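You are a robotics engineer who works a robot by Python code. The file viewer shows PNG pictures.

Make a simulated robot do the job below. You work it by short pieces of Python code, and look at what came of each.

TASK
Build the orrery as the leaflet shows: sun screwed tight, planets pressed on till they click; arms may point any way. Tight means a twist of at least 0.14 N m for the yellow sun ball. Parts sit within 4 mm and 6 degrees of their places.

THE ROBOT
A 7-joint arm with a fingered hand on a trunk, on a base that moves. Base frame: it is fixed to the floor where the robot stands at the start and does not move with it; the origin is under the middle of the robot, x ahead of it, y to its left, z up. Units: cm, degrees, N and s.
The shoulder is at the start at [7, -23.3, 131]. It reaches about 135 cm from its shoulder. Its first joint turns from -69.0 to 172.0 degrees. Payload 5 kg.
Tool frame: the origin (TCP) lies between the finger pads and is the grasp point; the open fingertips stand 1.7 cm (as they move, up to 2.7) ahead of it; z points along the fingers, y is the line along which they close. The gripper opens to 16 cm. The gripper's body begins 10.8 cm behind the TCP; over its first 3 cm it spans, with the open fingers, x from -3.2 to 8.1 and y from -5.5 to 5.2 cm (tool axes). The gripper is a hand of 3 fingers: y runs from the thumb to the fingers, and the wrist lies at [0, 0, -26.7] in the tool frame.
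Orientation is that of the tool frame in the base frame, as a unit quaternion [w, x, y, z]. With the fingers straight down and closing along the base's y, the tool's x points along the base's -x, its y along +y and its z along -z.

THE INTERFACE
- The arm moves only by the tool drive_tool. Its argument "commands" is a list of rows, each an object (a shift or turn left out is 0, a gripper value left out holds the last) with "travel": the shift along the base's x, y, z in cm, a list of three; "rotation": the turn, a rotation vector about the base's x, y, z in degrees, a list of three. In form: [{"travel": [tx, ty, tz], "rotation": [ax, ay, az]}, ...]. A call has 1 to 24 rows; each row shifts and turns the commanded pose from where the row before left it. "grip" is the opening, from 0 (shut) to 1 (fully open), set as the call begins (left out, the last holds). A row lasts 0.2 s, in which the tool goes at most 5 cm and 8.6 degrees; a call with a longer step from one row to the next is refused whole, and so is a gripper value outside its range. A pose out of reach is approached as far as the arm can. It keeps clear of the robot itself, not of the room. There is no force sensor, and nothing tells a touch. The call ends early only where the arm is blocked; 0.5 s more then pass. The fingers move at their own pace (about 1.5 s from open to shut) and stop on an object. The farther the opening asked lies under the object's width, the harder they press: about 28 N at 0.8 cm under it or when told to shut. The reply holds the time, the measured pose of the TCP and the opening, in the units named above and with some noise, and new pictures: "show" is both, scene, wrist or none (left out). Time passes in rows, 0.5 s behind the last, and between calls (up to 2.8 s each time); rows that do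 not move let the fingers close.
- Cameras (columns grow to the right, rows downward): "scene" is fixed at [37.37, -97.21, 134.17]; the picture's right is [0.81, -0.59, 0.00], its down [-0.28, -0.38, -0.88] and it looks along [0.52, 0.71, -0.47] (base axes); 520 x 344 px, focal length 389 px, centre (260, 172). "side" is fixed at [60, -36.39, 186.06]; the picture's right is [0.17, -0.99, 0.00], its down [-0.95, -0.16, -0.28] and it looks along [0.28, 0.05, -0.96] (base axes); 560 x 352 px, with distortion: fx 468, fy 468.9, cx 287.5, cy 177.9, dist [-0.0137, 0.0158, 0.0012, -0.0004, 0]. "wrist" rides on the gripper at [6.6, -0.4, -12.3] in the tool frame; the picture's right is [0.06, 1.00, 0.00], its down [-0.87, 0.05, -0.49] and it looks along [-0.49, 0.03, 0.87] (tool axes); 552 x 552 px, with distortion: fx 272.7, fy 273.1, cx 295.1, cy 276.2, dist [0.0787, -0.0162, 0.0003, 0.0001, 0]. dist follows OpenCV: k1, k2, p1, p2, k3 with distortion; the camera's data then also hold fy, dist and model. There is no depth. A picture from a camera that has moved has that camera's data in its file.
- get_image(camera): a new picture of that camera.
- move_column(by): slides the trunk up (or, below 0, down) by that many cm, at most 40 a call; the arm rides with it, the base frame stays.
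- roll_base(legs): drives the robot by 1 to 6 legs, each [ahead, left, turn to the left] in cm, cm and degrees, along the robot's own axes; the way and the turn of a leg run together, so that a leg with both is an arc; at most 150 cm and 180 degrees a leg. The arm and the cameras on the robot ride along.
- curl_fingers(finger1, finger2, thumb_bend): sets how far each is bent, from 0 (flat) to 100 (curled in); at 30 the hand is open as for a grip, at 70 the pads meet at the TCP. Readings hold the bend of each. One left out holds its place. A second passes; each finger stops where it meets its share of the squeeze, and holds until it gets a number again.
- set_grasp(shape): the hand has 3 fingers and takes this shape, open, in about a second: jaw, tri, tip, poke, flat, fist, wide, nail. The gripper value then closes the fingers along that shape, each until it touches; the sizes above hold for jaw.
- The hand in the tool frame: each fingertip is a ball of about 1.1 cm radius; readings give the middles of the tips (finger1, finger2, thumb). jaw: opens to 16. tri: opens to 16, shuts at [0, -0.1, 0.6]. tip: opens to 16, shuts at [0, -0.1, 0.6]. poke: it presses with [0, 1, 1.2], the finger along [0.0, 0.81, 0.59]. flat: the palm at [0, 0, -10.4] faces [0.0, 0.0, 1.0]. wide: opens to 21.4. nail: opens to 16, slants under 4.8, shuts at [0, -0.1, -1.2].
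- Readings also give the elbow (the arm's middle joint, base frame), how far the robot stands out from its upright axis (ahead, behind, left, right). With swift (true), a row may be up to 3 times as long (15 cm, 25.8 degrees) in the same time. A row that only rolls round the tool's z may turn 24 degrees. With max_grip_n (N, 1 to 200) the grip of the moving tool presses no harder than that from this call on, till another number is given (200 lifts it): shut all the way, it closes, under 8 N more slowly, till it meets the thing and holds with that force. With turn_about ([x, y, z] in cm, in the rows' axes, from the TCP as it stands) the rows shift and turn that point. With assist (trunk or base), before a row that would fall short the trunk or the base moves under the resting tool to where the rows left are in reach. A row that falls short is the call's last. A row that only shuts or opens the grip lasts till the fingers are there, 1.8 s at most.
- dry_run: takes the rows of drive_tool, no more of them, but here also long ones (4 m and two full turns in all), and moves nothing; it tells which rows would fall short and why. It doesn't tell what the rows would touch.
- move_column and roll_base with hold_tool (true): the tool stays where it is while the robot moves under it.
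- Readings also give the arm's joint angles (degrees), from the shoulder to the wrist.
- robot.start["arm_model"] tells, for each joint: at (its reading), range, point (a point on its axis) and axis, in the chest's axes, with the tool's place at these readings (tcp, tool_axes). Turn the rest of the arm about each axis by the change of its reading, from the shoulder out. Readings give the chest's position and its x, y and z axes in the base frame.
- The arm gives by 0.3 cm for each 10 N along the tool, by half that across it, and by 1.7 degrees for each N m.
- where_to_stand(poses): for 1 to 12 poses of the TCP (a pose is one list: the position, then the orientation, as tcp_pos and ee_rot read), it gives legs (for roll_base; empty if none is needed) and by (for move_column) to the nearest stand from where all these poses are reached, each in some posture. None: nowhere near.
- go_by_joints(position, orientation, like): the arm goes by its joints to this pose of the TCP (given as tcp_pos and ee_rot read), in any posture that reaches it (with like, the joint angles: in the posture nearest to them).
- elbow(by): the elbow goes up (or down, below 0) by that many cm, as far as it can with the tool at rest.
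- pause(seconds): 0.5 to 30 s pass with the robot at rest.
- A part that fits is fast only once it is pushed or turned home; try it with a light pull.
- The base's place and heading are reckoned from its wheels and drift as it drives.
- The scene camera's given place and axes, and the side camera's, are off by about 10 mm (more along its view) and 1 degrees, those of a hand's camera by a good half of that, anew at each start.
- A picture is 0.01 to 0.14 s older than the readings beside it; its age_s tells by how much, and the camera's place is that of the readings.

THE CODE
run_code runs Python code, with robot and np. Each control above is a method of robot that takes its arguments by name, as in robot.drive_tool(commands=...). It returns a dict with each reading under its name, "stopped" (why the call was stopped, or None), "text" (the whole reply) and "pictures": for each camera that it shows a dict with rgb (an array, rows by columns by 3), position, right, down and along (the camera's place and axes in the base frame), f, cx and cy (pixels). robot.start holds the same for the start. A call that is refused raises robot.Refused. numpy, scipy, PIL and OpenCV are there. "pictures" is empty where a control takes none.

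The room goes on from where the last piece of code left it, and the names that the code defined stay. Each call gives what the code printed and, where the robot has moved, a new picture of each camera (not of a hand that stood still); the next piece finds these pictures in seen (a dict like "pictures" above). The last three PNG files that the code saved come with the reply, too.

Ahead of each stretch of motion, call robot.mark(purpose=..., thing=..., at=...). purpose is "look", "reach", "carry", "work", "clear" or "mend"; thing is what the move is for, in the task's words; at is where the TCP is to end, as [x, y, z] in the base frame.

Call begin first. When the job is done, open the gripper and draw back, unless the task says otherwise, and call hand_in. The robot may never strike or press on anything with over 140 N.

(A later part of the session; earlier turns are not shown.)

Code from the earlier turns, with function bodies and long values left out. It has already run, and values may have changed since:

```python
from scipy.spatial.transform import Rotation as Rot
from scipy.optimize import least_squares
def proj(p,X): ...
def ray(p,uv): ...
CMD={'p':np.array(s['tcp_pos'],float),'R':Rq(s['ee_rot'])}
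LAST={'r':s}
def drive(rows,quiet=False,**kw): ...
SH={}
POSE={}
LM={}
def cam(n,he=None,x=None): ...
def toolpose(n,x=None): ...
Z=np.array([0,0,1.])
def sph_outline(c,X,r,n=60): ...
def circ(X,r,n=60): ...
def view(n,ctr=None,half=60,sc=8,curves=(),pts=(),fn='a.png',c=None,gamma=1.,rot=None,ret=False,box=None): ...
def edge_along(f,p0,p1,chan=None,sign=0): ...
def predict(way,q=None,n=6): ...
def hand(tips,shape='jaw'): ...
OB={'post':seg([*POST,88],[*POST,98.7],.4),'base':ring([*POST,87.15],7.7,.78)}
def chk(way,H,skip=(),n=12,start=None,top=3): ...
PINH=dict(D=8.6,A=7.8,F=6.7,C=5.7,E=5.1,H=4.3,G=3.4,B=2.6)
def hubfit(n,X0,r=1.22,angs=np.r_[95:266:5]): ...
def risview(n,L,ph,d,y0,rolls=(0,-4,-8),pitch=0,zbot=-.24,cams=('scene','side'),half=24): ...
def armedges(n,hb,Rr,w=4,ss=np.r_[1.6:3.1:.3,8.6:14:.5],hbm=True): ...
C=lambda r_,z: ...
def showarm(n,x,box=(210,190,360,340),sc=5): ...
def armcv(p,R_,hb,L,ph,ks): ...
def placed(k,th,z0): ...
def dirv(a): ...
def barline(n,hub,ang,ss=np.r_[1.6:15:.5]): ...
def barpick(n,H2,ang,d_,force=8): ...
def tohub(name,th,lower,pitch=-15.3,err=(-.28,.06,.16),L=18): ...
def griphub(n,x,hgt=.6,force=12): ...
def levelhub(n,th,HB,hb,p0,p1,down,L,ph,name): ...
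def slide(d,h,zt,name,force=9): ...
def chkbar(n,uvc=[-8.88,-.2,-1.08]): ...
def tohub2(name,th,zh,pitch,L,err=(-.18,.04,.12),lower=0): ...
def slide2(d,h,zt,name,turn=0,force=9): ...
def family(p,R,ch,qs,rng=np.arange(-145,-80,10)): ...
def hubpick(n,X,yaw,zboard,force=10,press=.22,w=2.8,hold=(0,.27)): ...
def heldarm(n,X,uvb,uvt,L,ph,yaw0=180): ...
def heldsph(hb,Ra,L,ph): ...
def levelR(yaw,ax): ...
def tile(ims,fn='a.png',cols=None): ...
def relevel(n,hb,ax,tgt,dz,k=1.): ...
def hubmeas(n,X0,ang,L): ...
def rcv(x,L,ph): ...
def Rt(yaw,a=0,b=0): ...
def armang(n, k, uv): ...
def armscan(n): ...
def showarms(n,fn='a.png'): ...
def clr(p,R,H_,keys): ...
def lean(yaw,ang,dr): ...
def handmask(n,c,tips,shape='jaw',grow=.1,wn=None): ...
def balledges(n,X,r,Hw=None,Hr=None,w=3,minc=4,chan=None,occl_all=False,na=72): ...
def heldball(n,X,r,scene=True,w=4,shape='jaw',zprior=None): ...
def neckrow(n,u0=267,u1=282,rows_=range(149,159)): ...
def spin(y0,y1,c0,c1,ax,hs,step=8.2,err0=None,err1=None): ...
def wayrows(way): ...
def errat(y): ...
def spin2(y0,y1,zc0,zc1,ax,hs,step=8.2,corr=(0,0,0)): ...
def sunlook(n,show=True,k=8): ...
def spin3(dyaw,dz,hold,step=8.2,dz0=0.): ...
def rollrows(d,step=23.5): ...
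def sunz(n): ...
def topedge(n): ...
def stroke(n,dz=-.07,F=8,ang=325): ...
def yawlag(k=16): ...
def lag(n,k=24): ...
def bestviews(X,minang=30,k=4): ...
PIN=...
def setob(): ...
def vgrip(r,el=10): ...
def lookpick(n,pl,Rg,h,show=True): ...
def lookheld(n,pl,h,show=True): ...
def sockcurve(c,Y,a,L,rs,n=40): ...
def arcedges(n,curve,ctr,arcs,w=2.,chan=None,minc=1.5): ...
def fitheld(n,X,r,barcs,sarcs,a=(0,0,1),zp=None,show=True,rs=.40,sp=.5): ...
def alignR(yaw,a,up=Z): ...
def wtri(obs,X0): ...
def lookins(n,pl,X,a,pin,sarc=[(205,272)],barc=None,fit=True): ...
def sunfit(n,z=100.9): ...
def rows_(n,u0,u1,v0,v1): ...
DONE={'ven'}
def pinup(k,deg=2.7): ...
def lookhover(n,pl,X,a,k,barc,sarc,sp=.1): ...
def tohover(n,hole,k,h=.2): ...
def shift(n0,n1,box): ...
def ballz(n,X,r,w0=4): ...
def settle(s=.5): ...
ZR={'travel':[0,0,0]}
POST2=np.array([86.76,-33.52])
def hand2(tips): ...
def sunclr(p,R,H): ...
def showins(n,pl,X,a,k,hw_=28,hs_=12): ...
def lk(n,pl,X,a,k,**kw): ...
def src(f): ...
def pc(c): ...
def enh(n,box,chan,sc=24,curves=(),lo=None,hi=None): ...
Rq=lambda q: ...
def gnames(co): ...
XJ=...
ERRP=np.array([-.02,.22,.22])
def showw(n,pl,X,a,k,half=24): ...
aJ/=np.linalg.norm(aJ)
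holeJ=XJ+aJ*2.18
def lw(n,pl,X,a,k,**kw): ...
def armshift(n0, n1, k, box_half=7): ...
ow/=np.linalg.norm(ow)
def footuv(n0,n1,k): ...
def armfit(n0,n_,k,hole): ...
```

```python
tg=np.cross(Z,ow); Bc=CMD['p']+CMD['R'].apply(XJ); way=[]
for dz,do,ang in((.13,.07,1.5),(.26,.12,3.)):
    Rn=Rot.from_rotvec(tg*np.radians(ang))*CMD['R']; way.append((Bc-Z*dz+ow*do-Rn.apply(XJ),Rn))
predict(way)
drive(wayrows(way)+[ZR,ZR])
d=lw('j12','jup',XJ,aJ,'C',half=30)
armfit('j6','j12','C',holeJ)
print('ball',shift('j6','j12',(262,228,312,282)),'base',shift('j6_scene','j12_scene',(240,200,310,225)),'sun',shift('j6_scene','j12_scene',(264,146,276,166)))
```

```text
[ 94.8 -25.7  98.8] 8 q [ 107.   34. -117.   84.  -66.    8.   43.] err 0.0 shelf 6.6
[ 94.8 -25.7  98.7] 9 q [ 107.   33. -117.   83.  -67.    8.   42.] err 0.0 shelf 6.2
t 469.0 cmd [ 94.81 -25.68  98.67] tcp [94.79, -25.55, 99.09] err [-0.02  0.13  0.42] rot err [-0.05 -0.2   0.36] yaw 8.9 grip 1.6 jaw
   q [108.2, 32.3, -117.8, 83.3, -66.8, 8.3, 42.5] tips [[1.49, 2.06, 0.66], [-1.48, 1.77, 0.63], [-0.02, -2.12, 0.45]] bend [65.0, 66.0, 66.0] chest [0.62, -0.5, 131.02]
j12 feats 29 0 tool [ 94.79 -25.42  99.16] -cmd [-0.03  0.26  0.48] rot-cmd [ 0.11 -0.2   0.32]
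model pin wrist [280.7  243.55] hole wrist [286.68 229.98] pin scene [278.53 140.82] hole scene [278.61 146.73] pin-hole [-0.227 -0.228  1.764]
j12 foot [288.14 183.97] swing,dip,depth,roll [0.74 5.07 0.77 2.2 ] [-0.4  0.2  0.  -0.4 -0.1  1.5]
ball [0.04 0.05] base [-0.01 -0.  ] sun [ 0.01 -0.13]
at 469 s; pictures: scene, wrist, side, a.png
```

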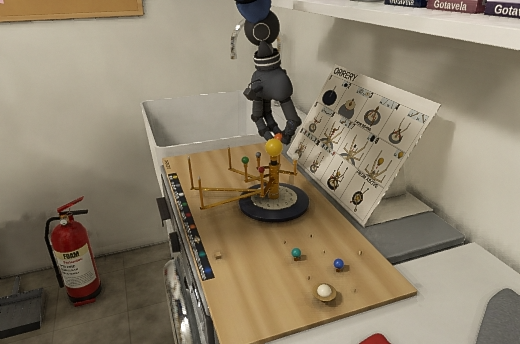

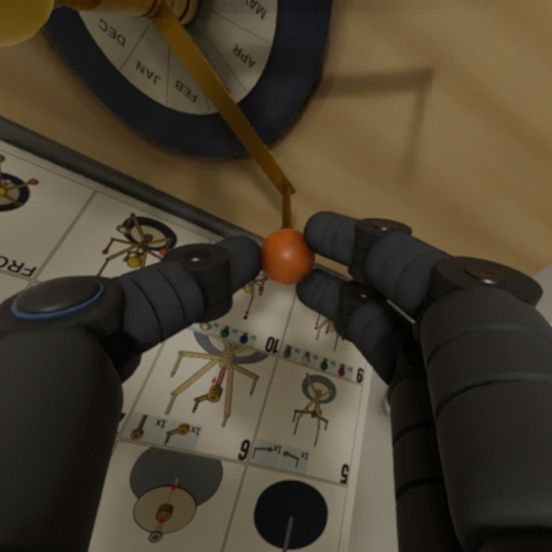

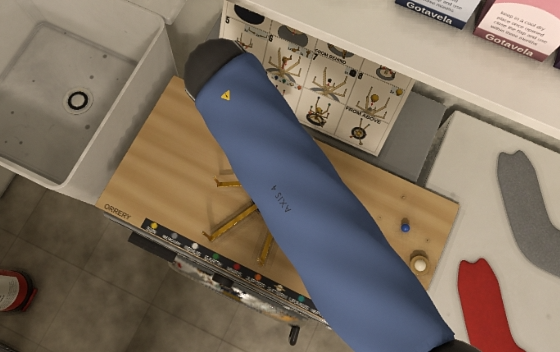

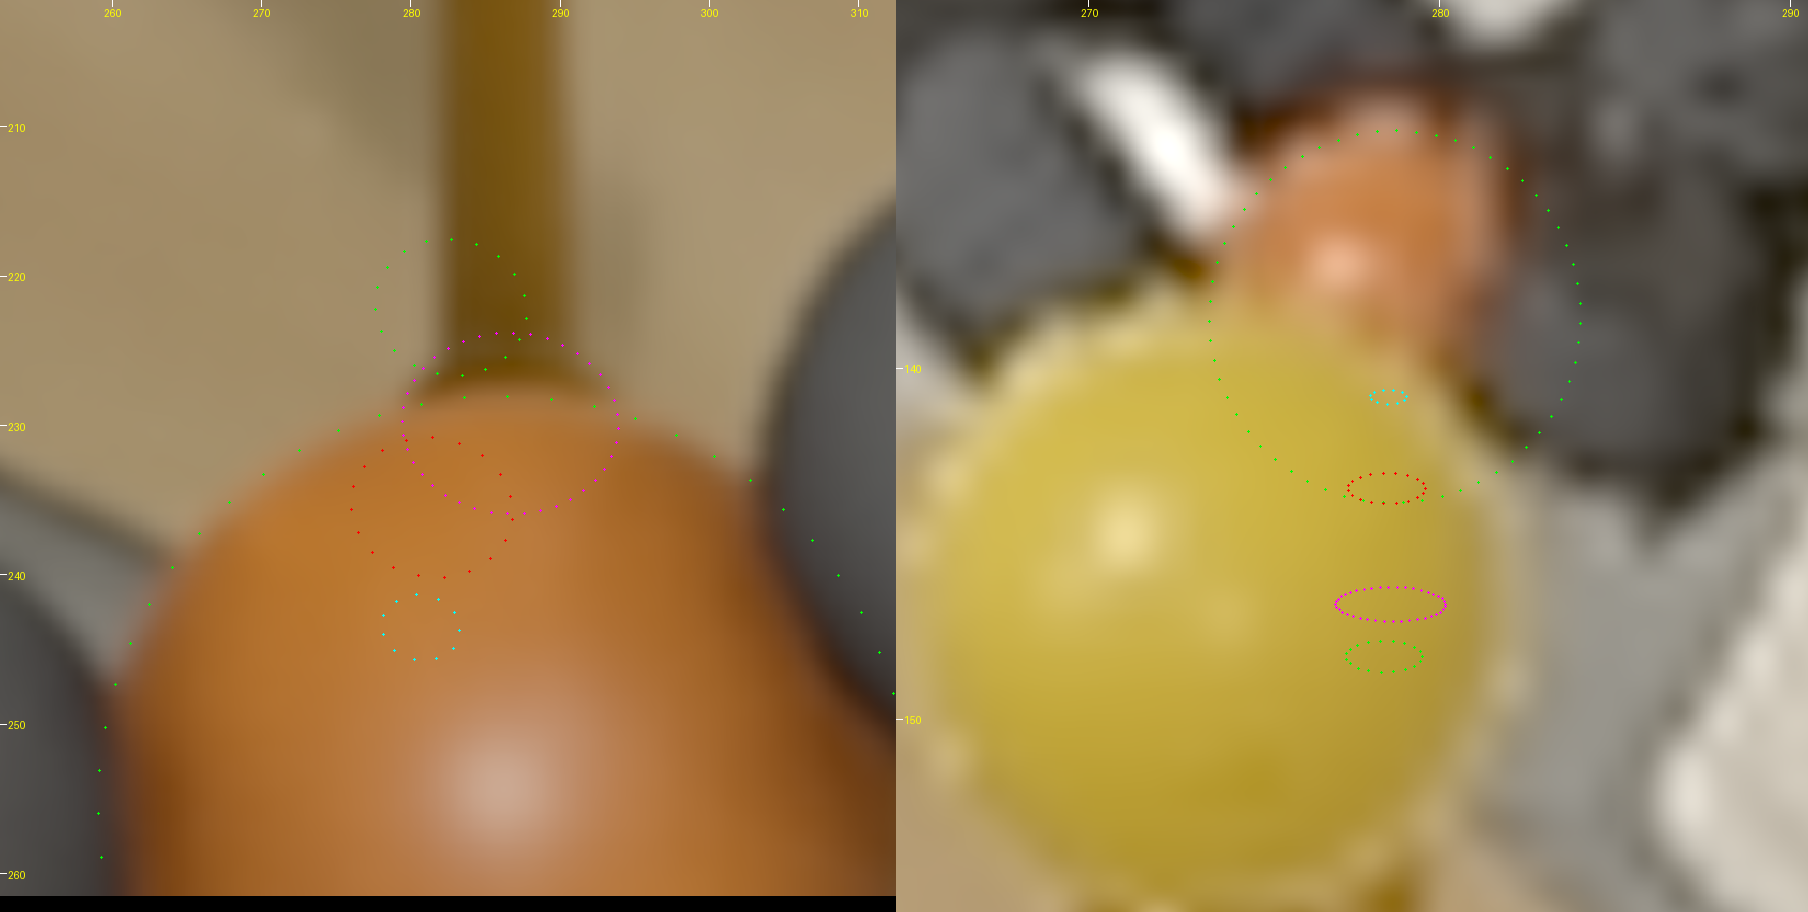

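```python
drive([{'travel':[float(x) for x in ow*.02-Z*.12]},ZR,ZR])
d=lw('j13','jup',XJ,aJ,'C',half=30)
armfit('j6','j13','C',holeJ)
print('ball',shift('j6','j13',(262,228,312,282)),'base',shift('j6_scene','j13_scene',(240,200,310,225)),'sun',shift('j6_scene','j13_scene',(264,146,276,166)))
```

```text
t 469.7 cmd [ 94.83 -25.67  98.55] tcp [94.78, -25.46, 99.11] err [-0.05  0.21  0.56] rot err [-0.05 -0.2   0.36] yaw 8.9 grip 1.6 jaw
   q [108.1, 32.3, -117.9, 83.1, -66.8, 8.3, 42.4] tips [[1.49, 2.06, 0.66], [-1.48, 1.77, 0.63], [-0.02, -2.12, 0.45]] bend [65.0, 66.0, 66.0] chest [0.61, -0.5, 131.02]
j13 feats 29 0 tool [ 94.88 -25.44  99.06] -cmd [0.05 0.23 0.5 ] rot-cmd [ 0.09 -0.21  0.3 ]
model pin wrist [281.25 243.25] hole wrist [286.69 229.99] pin scene [278.54 140.82] hole scene [278.94 147.03] pin-hole [-0.318 -0.207  1.864]
j13 foot [288.12 183.06] swing,dip,depth,roll [0.43 5.55 0.77 2.53] [-0.8 -0.1  0.1 -0.6 -0.3  1.7]
ball [0.07 0.08] base [-0.  0.] sun [ 0.02 -0.07]
at 470 s; pictures: scene, wrist, side, a.png
```

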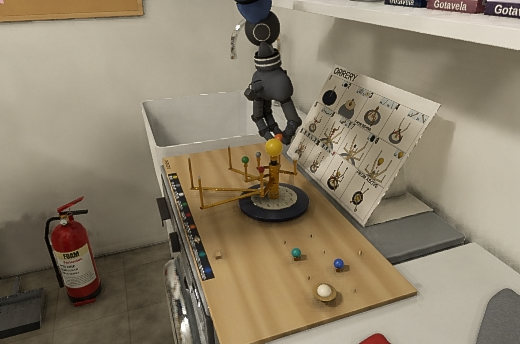

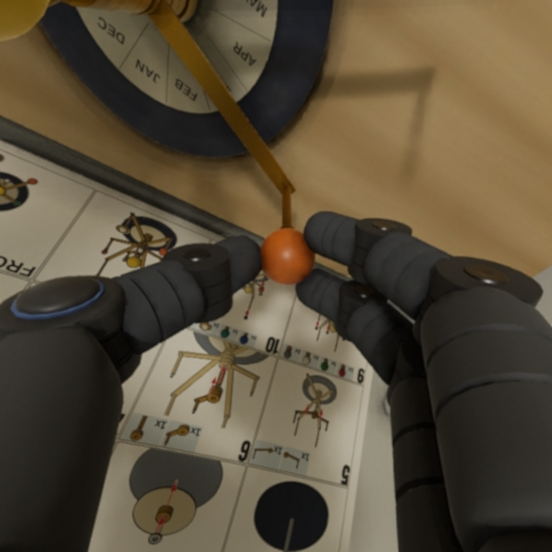

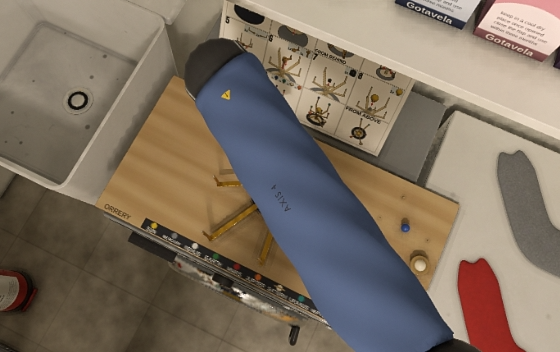

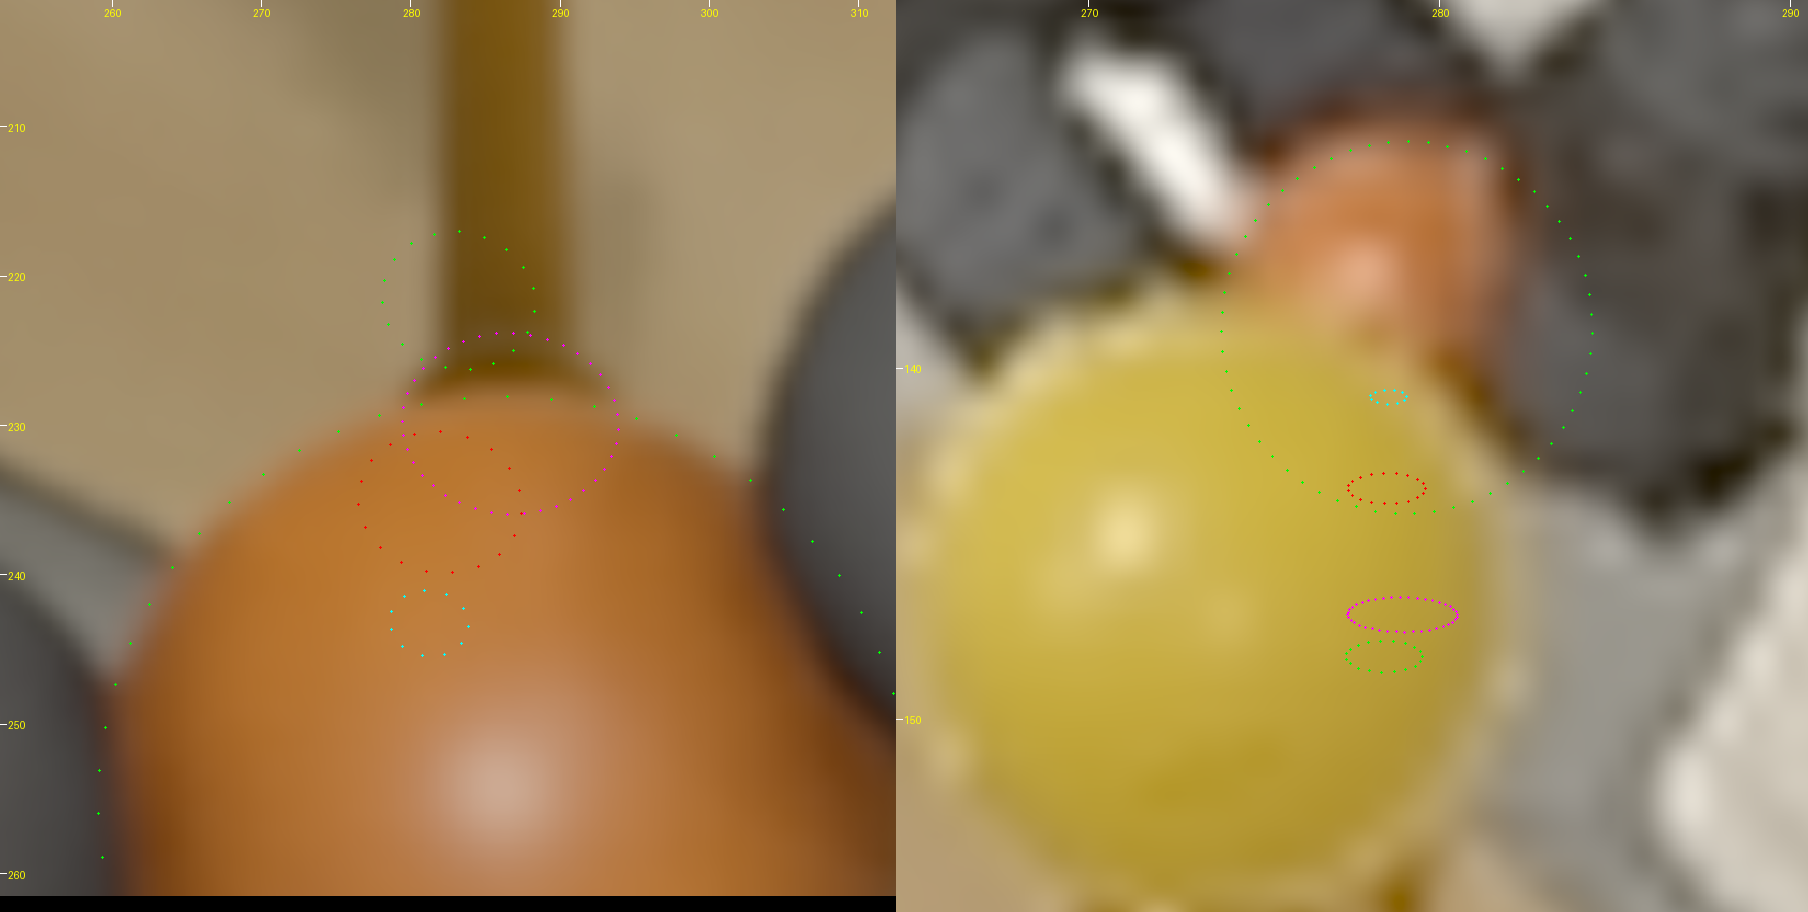

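```python
def arcway(k,degs,extra=0,hubz=None):
    o_=np.r_[PIN[k][:2]-POST2,0]; o_/=np.linalg.norm(o_); t_=np.cross(Z,o_); hub=np.r_[POST2,89.9+.9*'DAFCEHGB'.index(k)]; out_=[]
    for i,a_ in enumerate(degs):
        Rr=Rot.from_rotvec(t_*np.radians(a_)); out_.append((hub+Rr.apply(CMD['p']-hub)+Z*extra*(i+1)/len(degs),Rr*CMD['R']))
    return out_
way=arcway('C',[-2,-5,-8,-11,-13],extra=.1)
chk([(p_+ERRP,R__) for p_,R__ in way],hand(LAST['r']['fingertips']),skip=('risC','armC')); predict(way)
robot.mark(purpose='work',thing='light pull on Jupiter to check the click',at=[float(x) for x in way[-1][0]])
drive(wayrows(way)+[ZR,ZR])
d=lw('j14','jup',XJ,aJ,'C',half=30)
print('ball',shift('j6','j14',(262,228,312,282)),'base',shift('j6_scene','j14_scene',(240,200,310,225)),'sun',shift('j6_scene','j14_scene',(264,146,276,166)))
tile([view(n_,(285,205),half=32,sc=9.5,gamma=.6,ret=True) for n_ in('j11','j13','j14')],fn='b.png')
```

```text
-> [ 94.7 -25.6  99.2] [('sun', 4.92), ('neck', 6.95), ('ven', 7.36)]
 -> [ 94.4 -25.9  99.8] [('sun', 4.58), ('neck', 6.69), ('ven', 7.06)]
 -> [ 94.2 -26.1 100.3] [('sun', 4.26), ('neck', 6.44), ('ven', 6.74)]
 -> [ 93.9 -26.4 100.9] [('sun', 3.95), ('neck', 6.2), ('ven', 6.44)]
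 -> [ 93.7 -26.6 101.3] [('sun', 3.76), ('neck', 6.05), ('ven', 6.25)]
[ 94.7 -25.8  99. ] 8 q [ 108.   34. -117.   85.  -65.    8.   43.] err 0.0 shelf 6.3
[ 94.4 -26.1  99.5] 8 q [ 108.   36. -117.   87.  -63.    6.   43.] err 0.0 shelf 6.8
[ 94.2 -26.3 100.1] 7 q [ 108.   39. -116.   89.  -61.    5.   44.] err 0.0 shelf 7.5
[ 93.9 -26.6 100.7] 7 q [ 108.   41. -115.   92.  -59.    4.   44.] err 0.0 shelf 8.3
[ 93.7 -26.8 101. ] 6 q [ 108.   43. -115.   93.  -57.    3.   44.] err 0.0 shelf 9.0
t 471.2 cmd [ 93.69 -26.84 101.03] tcp [93.72, -26.54, 101.18] err [0.03 0.3  0.15] rot err [ 0.11 -0.34  0.11] yaw 6.3 grip 1.55 jaw
   q [108.1, 42.7, -114.0, 93.3, -57.8, 2.2, 44.0] tips [[1.49, 2.02, 0.66], [-1.48, 1.77, 0.63], [0.02, -1.97, 0.46]] bend [65.0, 66.0, 66.0] chest [0.65, -0.57, 131.03]
j14 feats 31 0 tool [ 93.69 -26.52 101.31] -cmd [-0.    0.32  0.28] rot-cmd [ 0.1  -0.24  0.11]
model pin wrist [291.23 230.21] hole wrist [286.69 229.99] pin scene [278.54 140.82] hole scene [278.27 139.9 ] pin-hole [ 0.383  0.369 -0.47 ]
ball [2.96 0.24] base [-0.  -0.1] sun [ 0.03 -0.01]
at 471 s; pictures: scene, wrist, side, a.png, b.png
```

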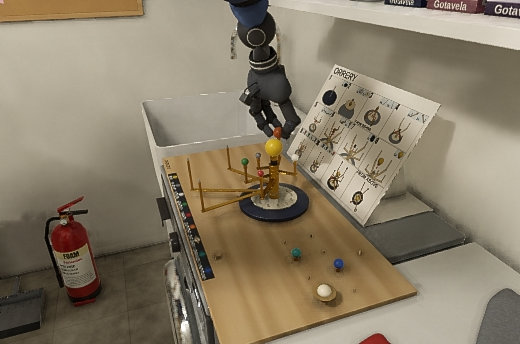

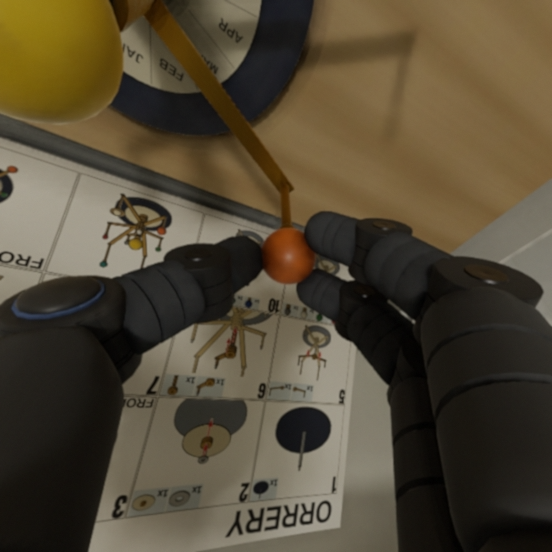

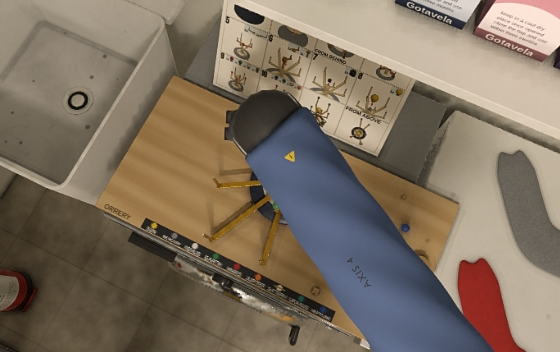

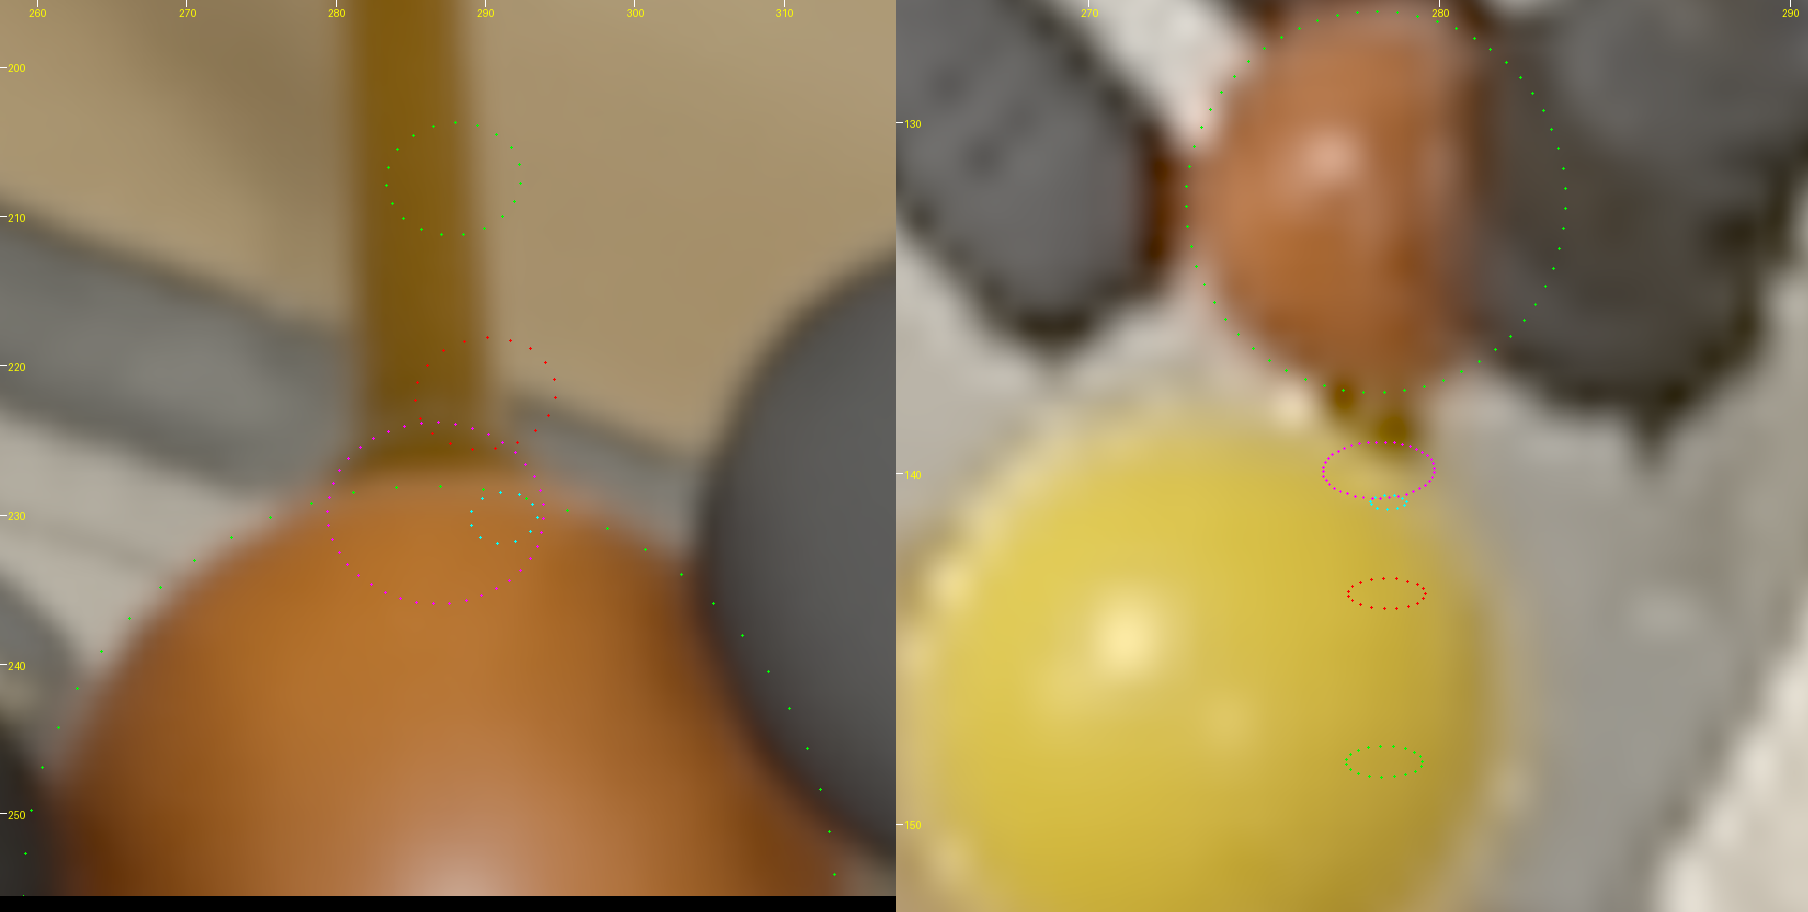

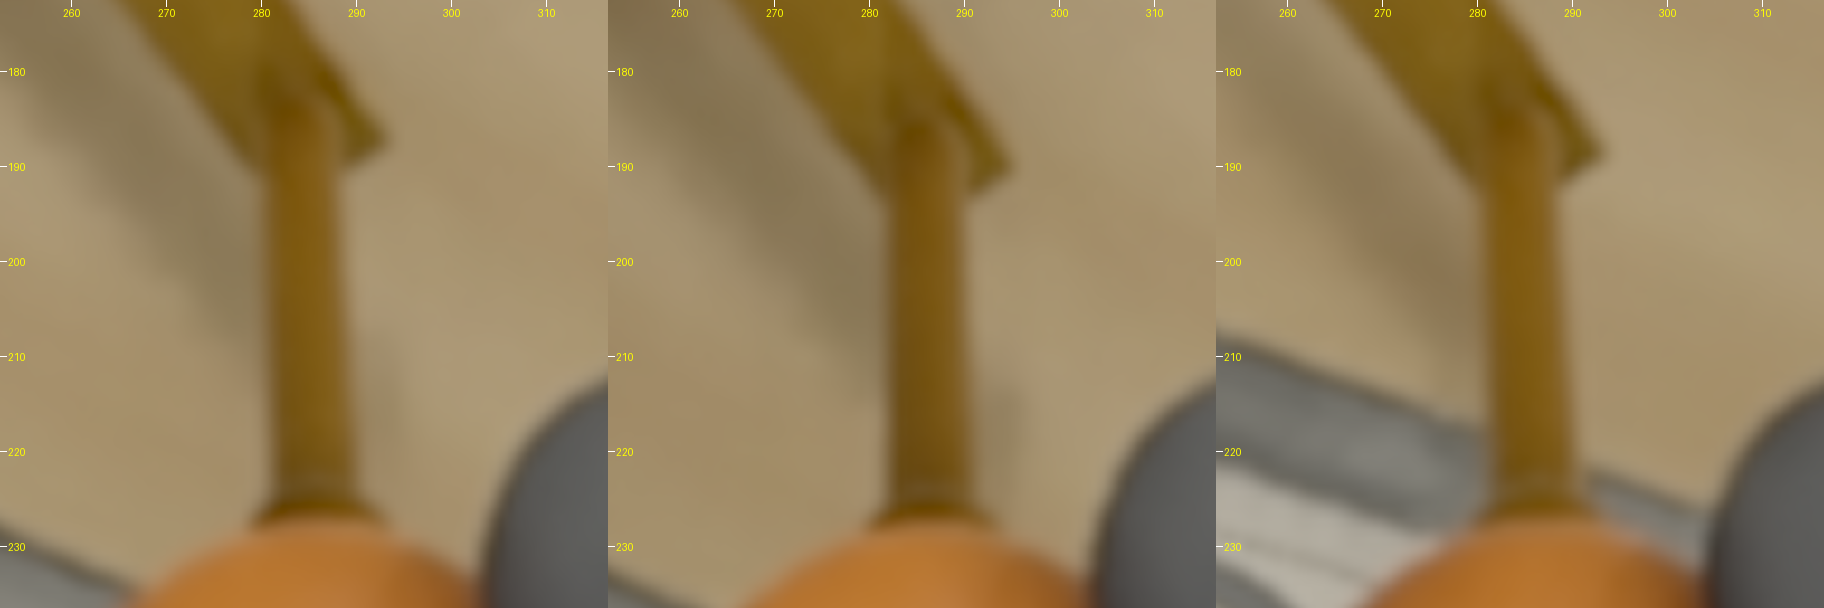

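```python
DONE.add('jup'); JUP=PIN['C']+pinup('C')*(2.18-.77); OB['jup']=np.array([[*JUP,1.35]])
print(LM['sat'])
S0=np.array([74.25,-63.28,88.63])
def satcv(c,S,r=1.15,R=2.0,dz=-.1): return [sph_outline(c,S,r),circ(S+[0,0,dz],R,90),circ([S[0],S[1],86.33],.4,20)]
ims=[view(n_,S0,half=75,sc=4,gamma=.6,ret=True,curves=satcv(cam(n_),S0)) for n_ in('e1','e2')]+[view('j1_scene',S0-[0,0,.6],half=20,sc=15,gamma=.7,ret=True,curves=satcv(cam('j1_scene'),S0))]
tile(ims)
tile([view('j1_scene',S0-[0,0,.6],half=18,sc=25,gamma=.7,ret=True),view('e1_side',S0,half=16,sc=28,gamma=.7,ret=True,curves=satcv(cam('e1_side'),S0))],fn='b.png')
print([n_ for n_ in SH if not n_.endswith(('scene','side')) and n_!='tmp' and (lambda u:(20<u).all() and (u<530).all())(proj(cam(n_),S0)[0]) and (S0-cam(n_)['position'])@cam(n_)['along']>0 and np.linalg.norm(S0-cam(n_)['position'])<35])
```

```text
[ 74.29  -63.3    88.622]
['a2', 'a3', 'a4', 'a5', 'a6', 'a7', 'a8', 'c4', 'c5', 'c7', 'c10', 'e1', 'e2', 'e3', 'e4', 'j2', 'l5', 'm1', 'm1d', 'm1c', 'm2', 'n1', 'n2', 'n3', 'n4', 'q1', 'q2', 'q3', 'q4', 'r1', 'r2', 'r3', 'r4']
at 471 s; pictures: a.png, b.png
```

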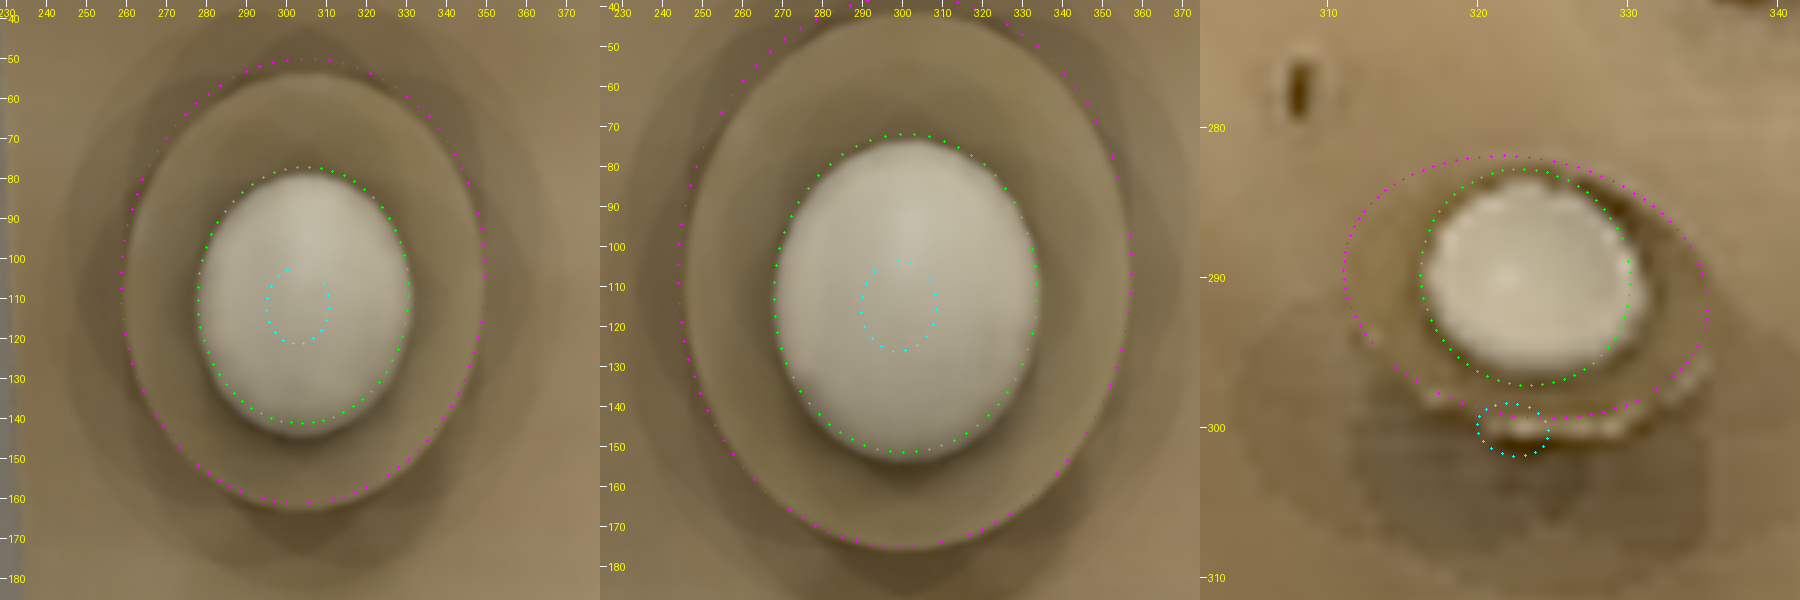

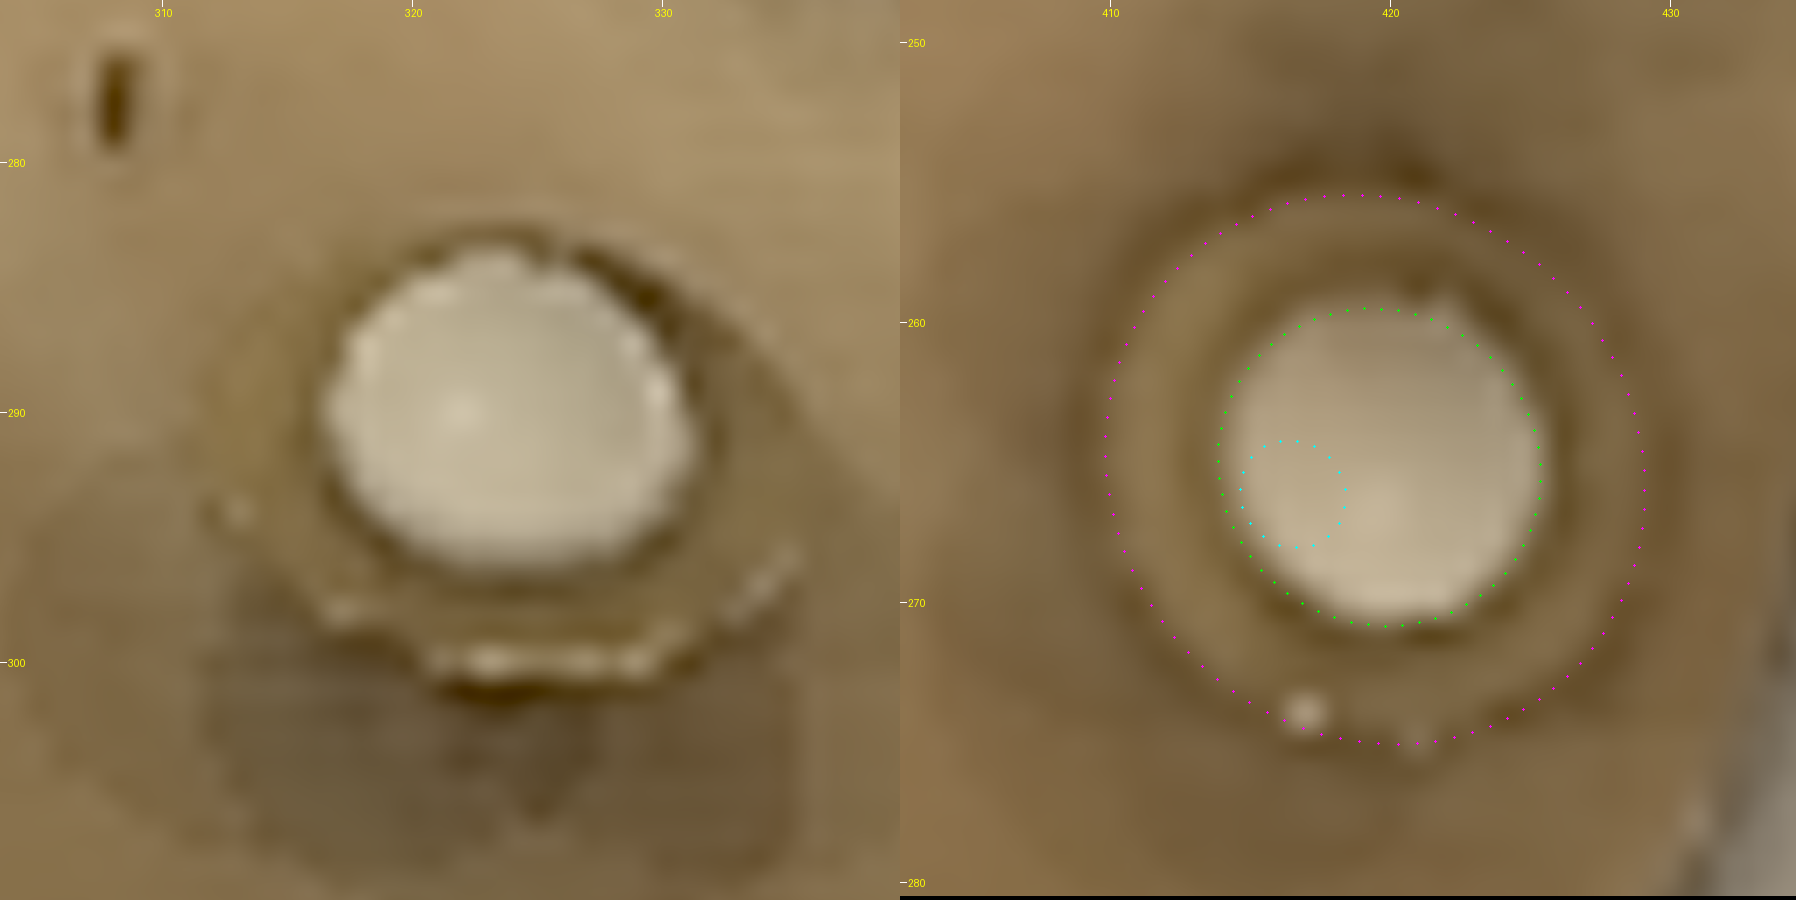

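```python
cand=['a2','a5','a8','c4','c7','c10','e1','e2','e4','j2','l5','m1','m2','n1','n2','n4','q1','q2','q4','r1','r2','r4']
for n_ in cand:
    c_=cam(n_); v_=c_['position']-S0; print(n_,proj(c_,S0)[0].round(0),'dist',round(np.linalg.norm(v_),1),'elev',round(np.degrees(np.arcsin(v_[2]/np.linalg.norm(v_)))),'az',round(np.degrees(np.arctan2(v_[1],v_[0]))), n_ in POSE)
S0=np.array([74.33,-63.25,88.45])
tile([view(n_,S0,half=55,sc=4.2,gamma=.6,ret=True) for n_ in('q1','q2','r1','r2','n2','m2','l5','c4')],cols=4)
```

```text
a2 [224. 318.] dist 28.9 elev 49 az 146 True
a5 [218. 421.] dist 20.9 elev 32 az 152 False
a8 [ 37. 348.] dist 29.5 elev 33 az 117 True
c4 [364. 306.] dist 21.1 elev 25 az 62 True
c7 [313. 285.] dist 22.4 elev 26 az 60 True
c10 [178. 223.] dist 22.7 elev 27 az 60 False
e1 [304. 111.] dist 14.2 elev 88 az -69 True
e2 [301. 115.] dist 11.4 elev 88 az -85 True
e4 [299. 112.] dist 15.0 elev 89 az -52 True
j2 [519. 446.] dist 17.3 elev 36 az 83 True
l5 [ 95. 496.] dist 34.4 elev 35 az 58 True
m1 [250. 415.] dist 20.4 elev 39 az 0 True
m2 [240. 418.] dist 20.1 elev 33 az -1 False
n1 [301. 356.] dist 19.6 elev 44 az 59 True
n2 [301. 393.] dist 17.8 elev 38 az 59 False
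n4 [301. 345.] dist 20.5 elev 46 az 59 False
q1 [267. 323.] dist 18.3 elev 50 az 79 True
q2 [260. 349.] dist 16.2 elev 45 az 79 True
q4 [267. 311.] dist 18.7 elev 53 az 79 True
r1 [270. 432.] dist 26.5 elev 31 az 74 True
r2 [269. 463.] dist 25.4 elev 27 az 74 True
r4 [272. 418.] dist 27.0 elev 33 az 74 True
at 471 s; pictures: a.png
```

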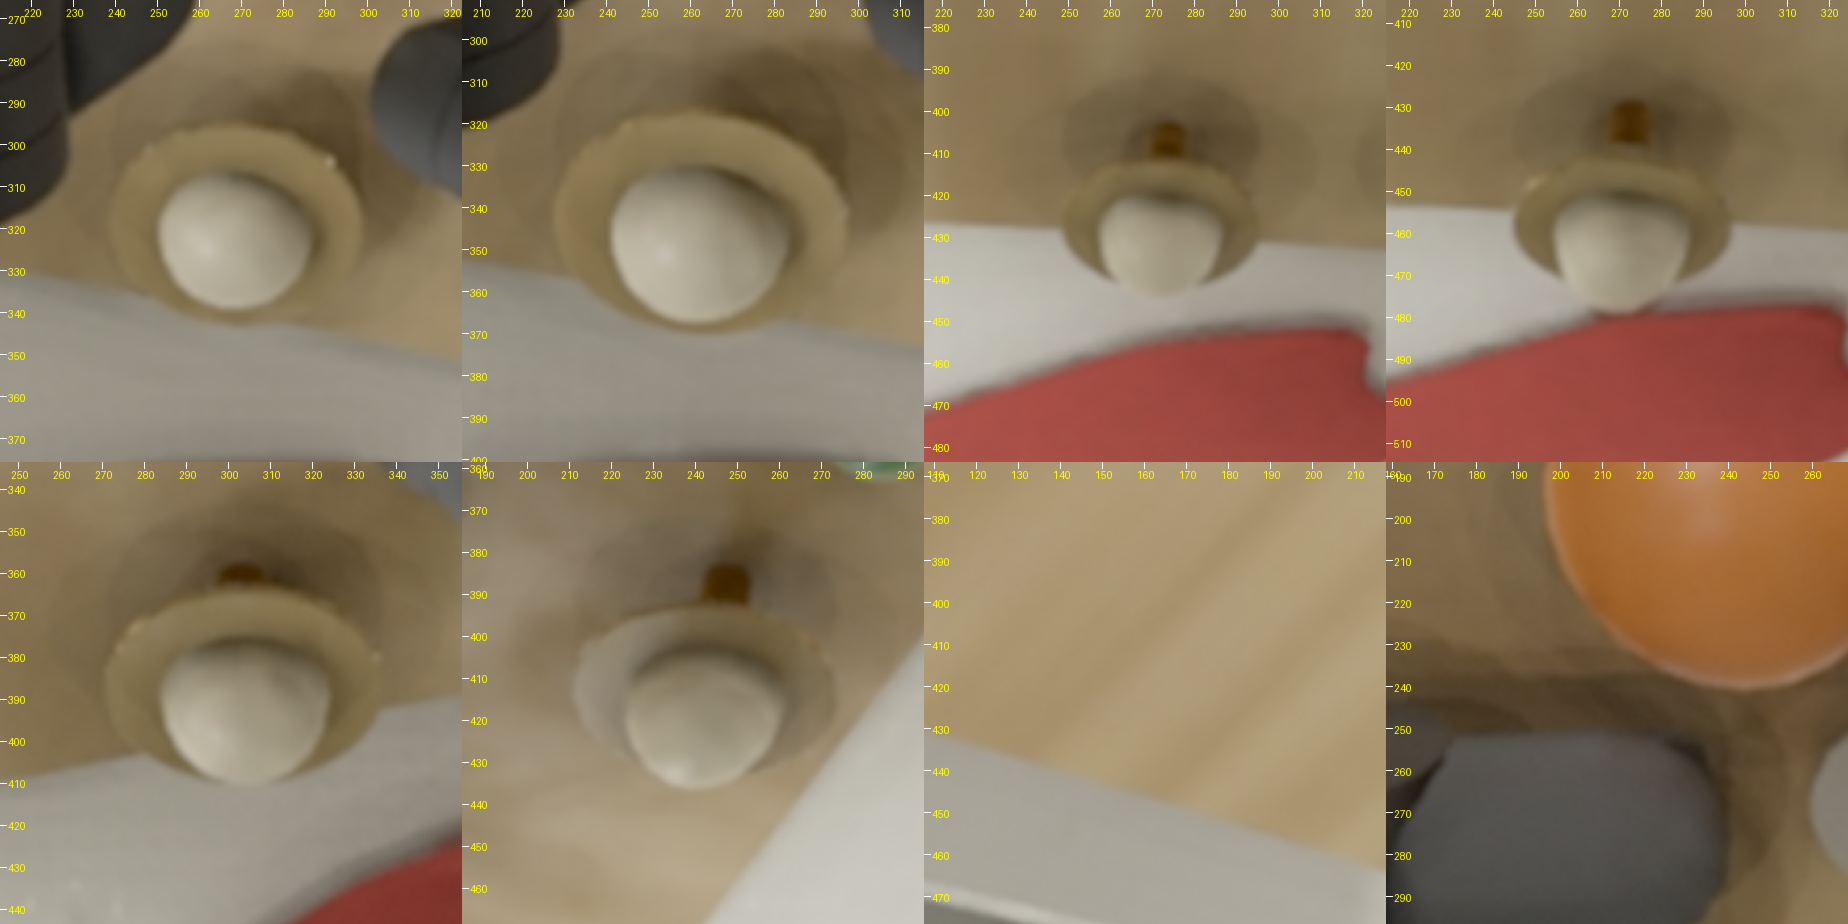

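```python
def basis(A):
    A=np.array(A,float)/np.linalg.norm(A); e1=np.cross(A,[0,1,0.]); e1/=np.linalg.norm(e1); return e1,np.cross(A,e1),A
def ringpts(S,A,R,n=72):
    e1,e2,A=basis(A); t=np.linspace(0,2*np.pi,n,endpoint=False); return S+R*(np.cos(t)[:,None]*e1+np.sin(t)[:,None]*e2)
def satedges(n,S,A,r,R,w=2.5,mask=None,minc=2.0):
    c=cam(n); f=SH[n]['f32']; m=proj(c,S)[0]; A=np.array(A,float)
    Pr=ringpts(S,A,R); U_=proj(c,Pr); T=np.roll(U_,-1,0)-np.roll(U_,1,0); N=np.c_[T[:,1],-T[:,0]]; N/=np.linalg.norm(N,axis=1)[:,None]; N*=np.sign(((U_-m)*N).sum(1))[:,None]
    D=(Pr-c['position']); D/=np.linalg.norm(D,axis=1)[:,None]; db=np.linalg.norm(np.cross(D,S-c['position']),axis=1)
    Er=[]
    for q,d,b in zip(U_,N,db):
        if b<r+.25 or (mask is not None and mask(q)) or not(4<q[0]<547 and 4<q[1]<547): continue
        e=edge_along(f,q-d*w,q+d*w,chan=[[1,0,.3],[-1,1,.3],[0,-1,.3]])
        if e and e[1]>minc: Er.append(e[0])
    Pb=sph_outline(c,S,r,73)[:-1]; Eb=[]
    for X in Pb:
        if (X-S)@A<.18: continue
        q=proj(c,X)[0]; d=(q-m)/np.linalg.norm(q-m)
        if (mask is not None and mask(q)) or not(4<q[0]<547 and 4<q[1]<547): continue
        e=edge_along(f,q-d*w,q+d*w,chan=[[1,0,.3],[-1,1,.3],[0,-1,.3]])
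        if e and e[1]>minc*2: Eb.append(e[0])
    return np.array(Er).reshape(-1,2),np.array(Eb).reshape(-1,2)
def satres(c,Er,Eb,S,A,r,R,th):
    o=[]
    if len(Er):
        D=ray(c,Er); rr=[]
        for s_ in(-1,1):
            Cc=S+A*s_*th/2; t=((Cc-c['position'])@A)/(D@A); rr.append(np.linalg.norm(c['position']+D*t[:,None]-Cc,axis=1))
        o.append((np.minimum(*rr)-R)*.7)
    if len(Eb): o.append(np.linalg.norm(np.cross(ray(c,Eb),S-c['position']),axis=1)-r)
    return np.concatenate(o)
views=['e1','e2','e4','q1','q2','q4','r1','r2','r4','n1']
x=np.array([74.33,-63.25,88.4,1.19,2.0,.1,0,0]); offs=np.zeros((len(views),3))
for w in(4,2.5,2):
    A=np.r_[x[6:8],1.]; A/=np.linalg.norm(A)
    E=[satedges(n_,x[:3]+offs[i],A,x[3],x[4],w) for i,n_ in enumerate(views)]
    def f(y):
        A=np.r_[y[6:8],1.]; A/=np.linalg.norm(A); of=y[8:].reshape(-1,3)
        return np.r_[np.concatenate([satres(cam(n_),*E[i],y[:3]+of[i],A,y[3],y[4],y[5]) for i,n_ in enumerate(views)]),y[8:]*.02/.05]
    o=least_squares(f,np.r_[x,offs.ravel()],loss='soft_l1',f_scale=.02); x=o.x[:8]; offs=o.x[8:].reshape(-1,3); print(x.round(3),np.median(np.abs(o.fun)).round(3))
print(offs.round(2))
SAT0=x[:3].copy(); satr,satR,satt=x[3:6]; A=np.r_[x[6:8],1.]; A/=np.linalg.norm(A)
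tile([view(n_,SAT0-[0,0,.5],half=hf,sc=232/hf,gamma=.6,ret=True,curves=[sph_outline(cam(n_),SAT0+offs[views.index(n_)],satr),ringpts(SAT0+offs[views.index(n_)],A,satR),circ([*(SAT0+offs[views.index(n_)])[:2],86.33],.4,20)]) for n_,hf in(('e2',72),('q2',42),('r2',32),('r1',32))])
```

```text
[ 74.371 -63.253  88.397   1.188   1.968   0.115  -0.003  -0.012] 0.007
[ 74.366 -63.27   88.373   1.189   1.972   0.134  -0.006  -0.019] 0.007
[ 74.364 -63.276  88.364   1.188   1.972   0.142  -0.007  -0.025] 0.007
[[-0.02 -0.01  0.11]
 [-0.05  0.01  0.03]
 [ 0.02 -0.03  0.  ]
 [-0.01  0.04  0.03]
 [ 0.01  0.   -0.02]
 [-0.05 -0.08 -0.01]
 [ 0.02 -0.   -0.08]
 [-0.   -0.03 -0.07]
 [ 0.03  0.06 -0.04]
 [ 0.04  0.06  0.06]]
at 471 s; pictures: a.png
```

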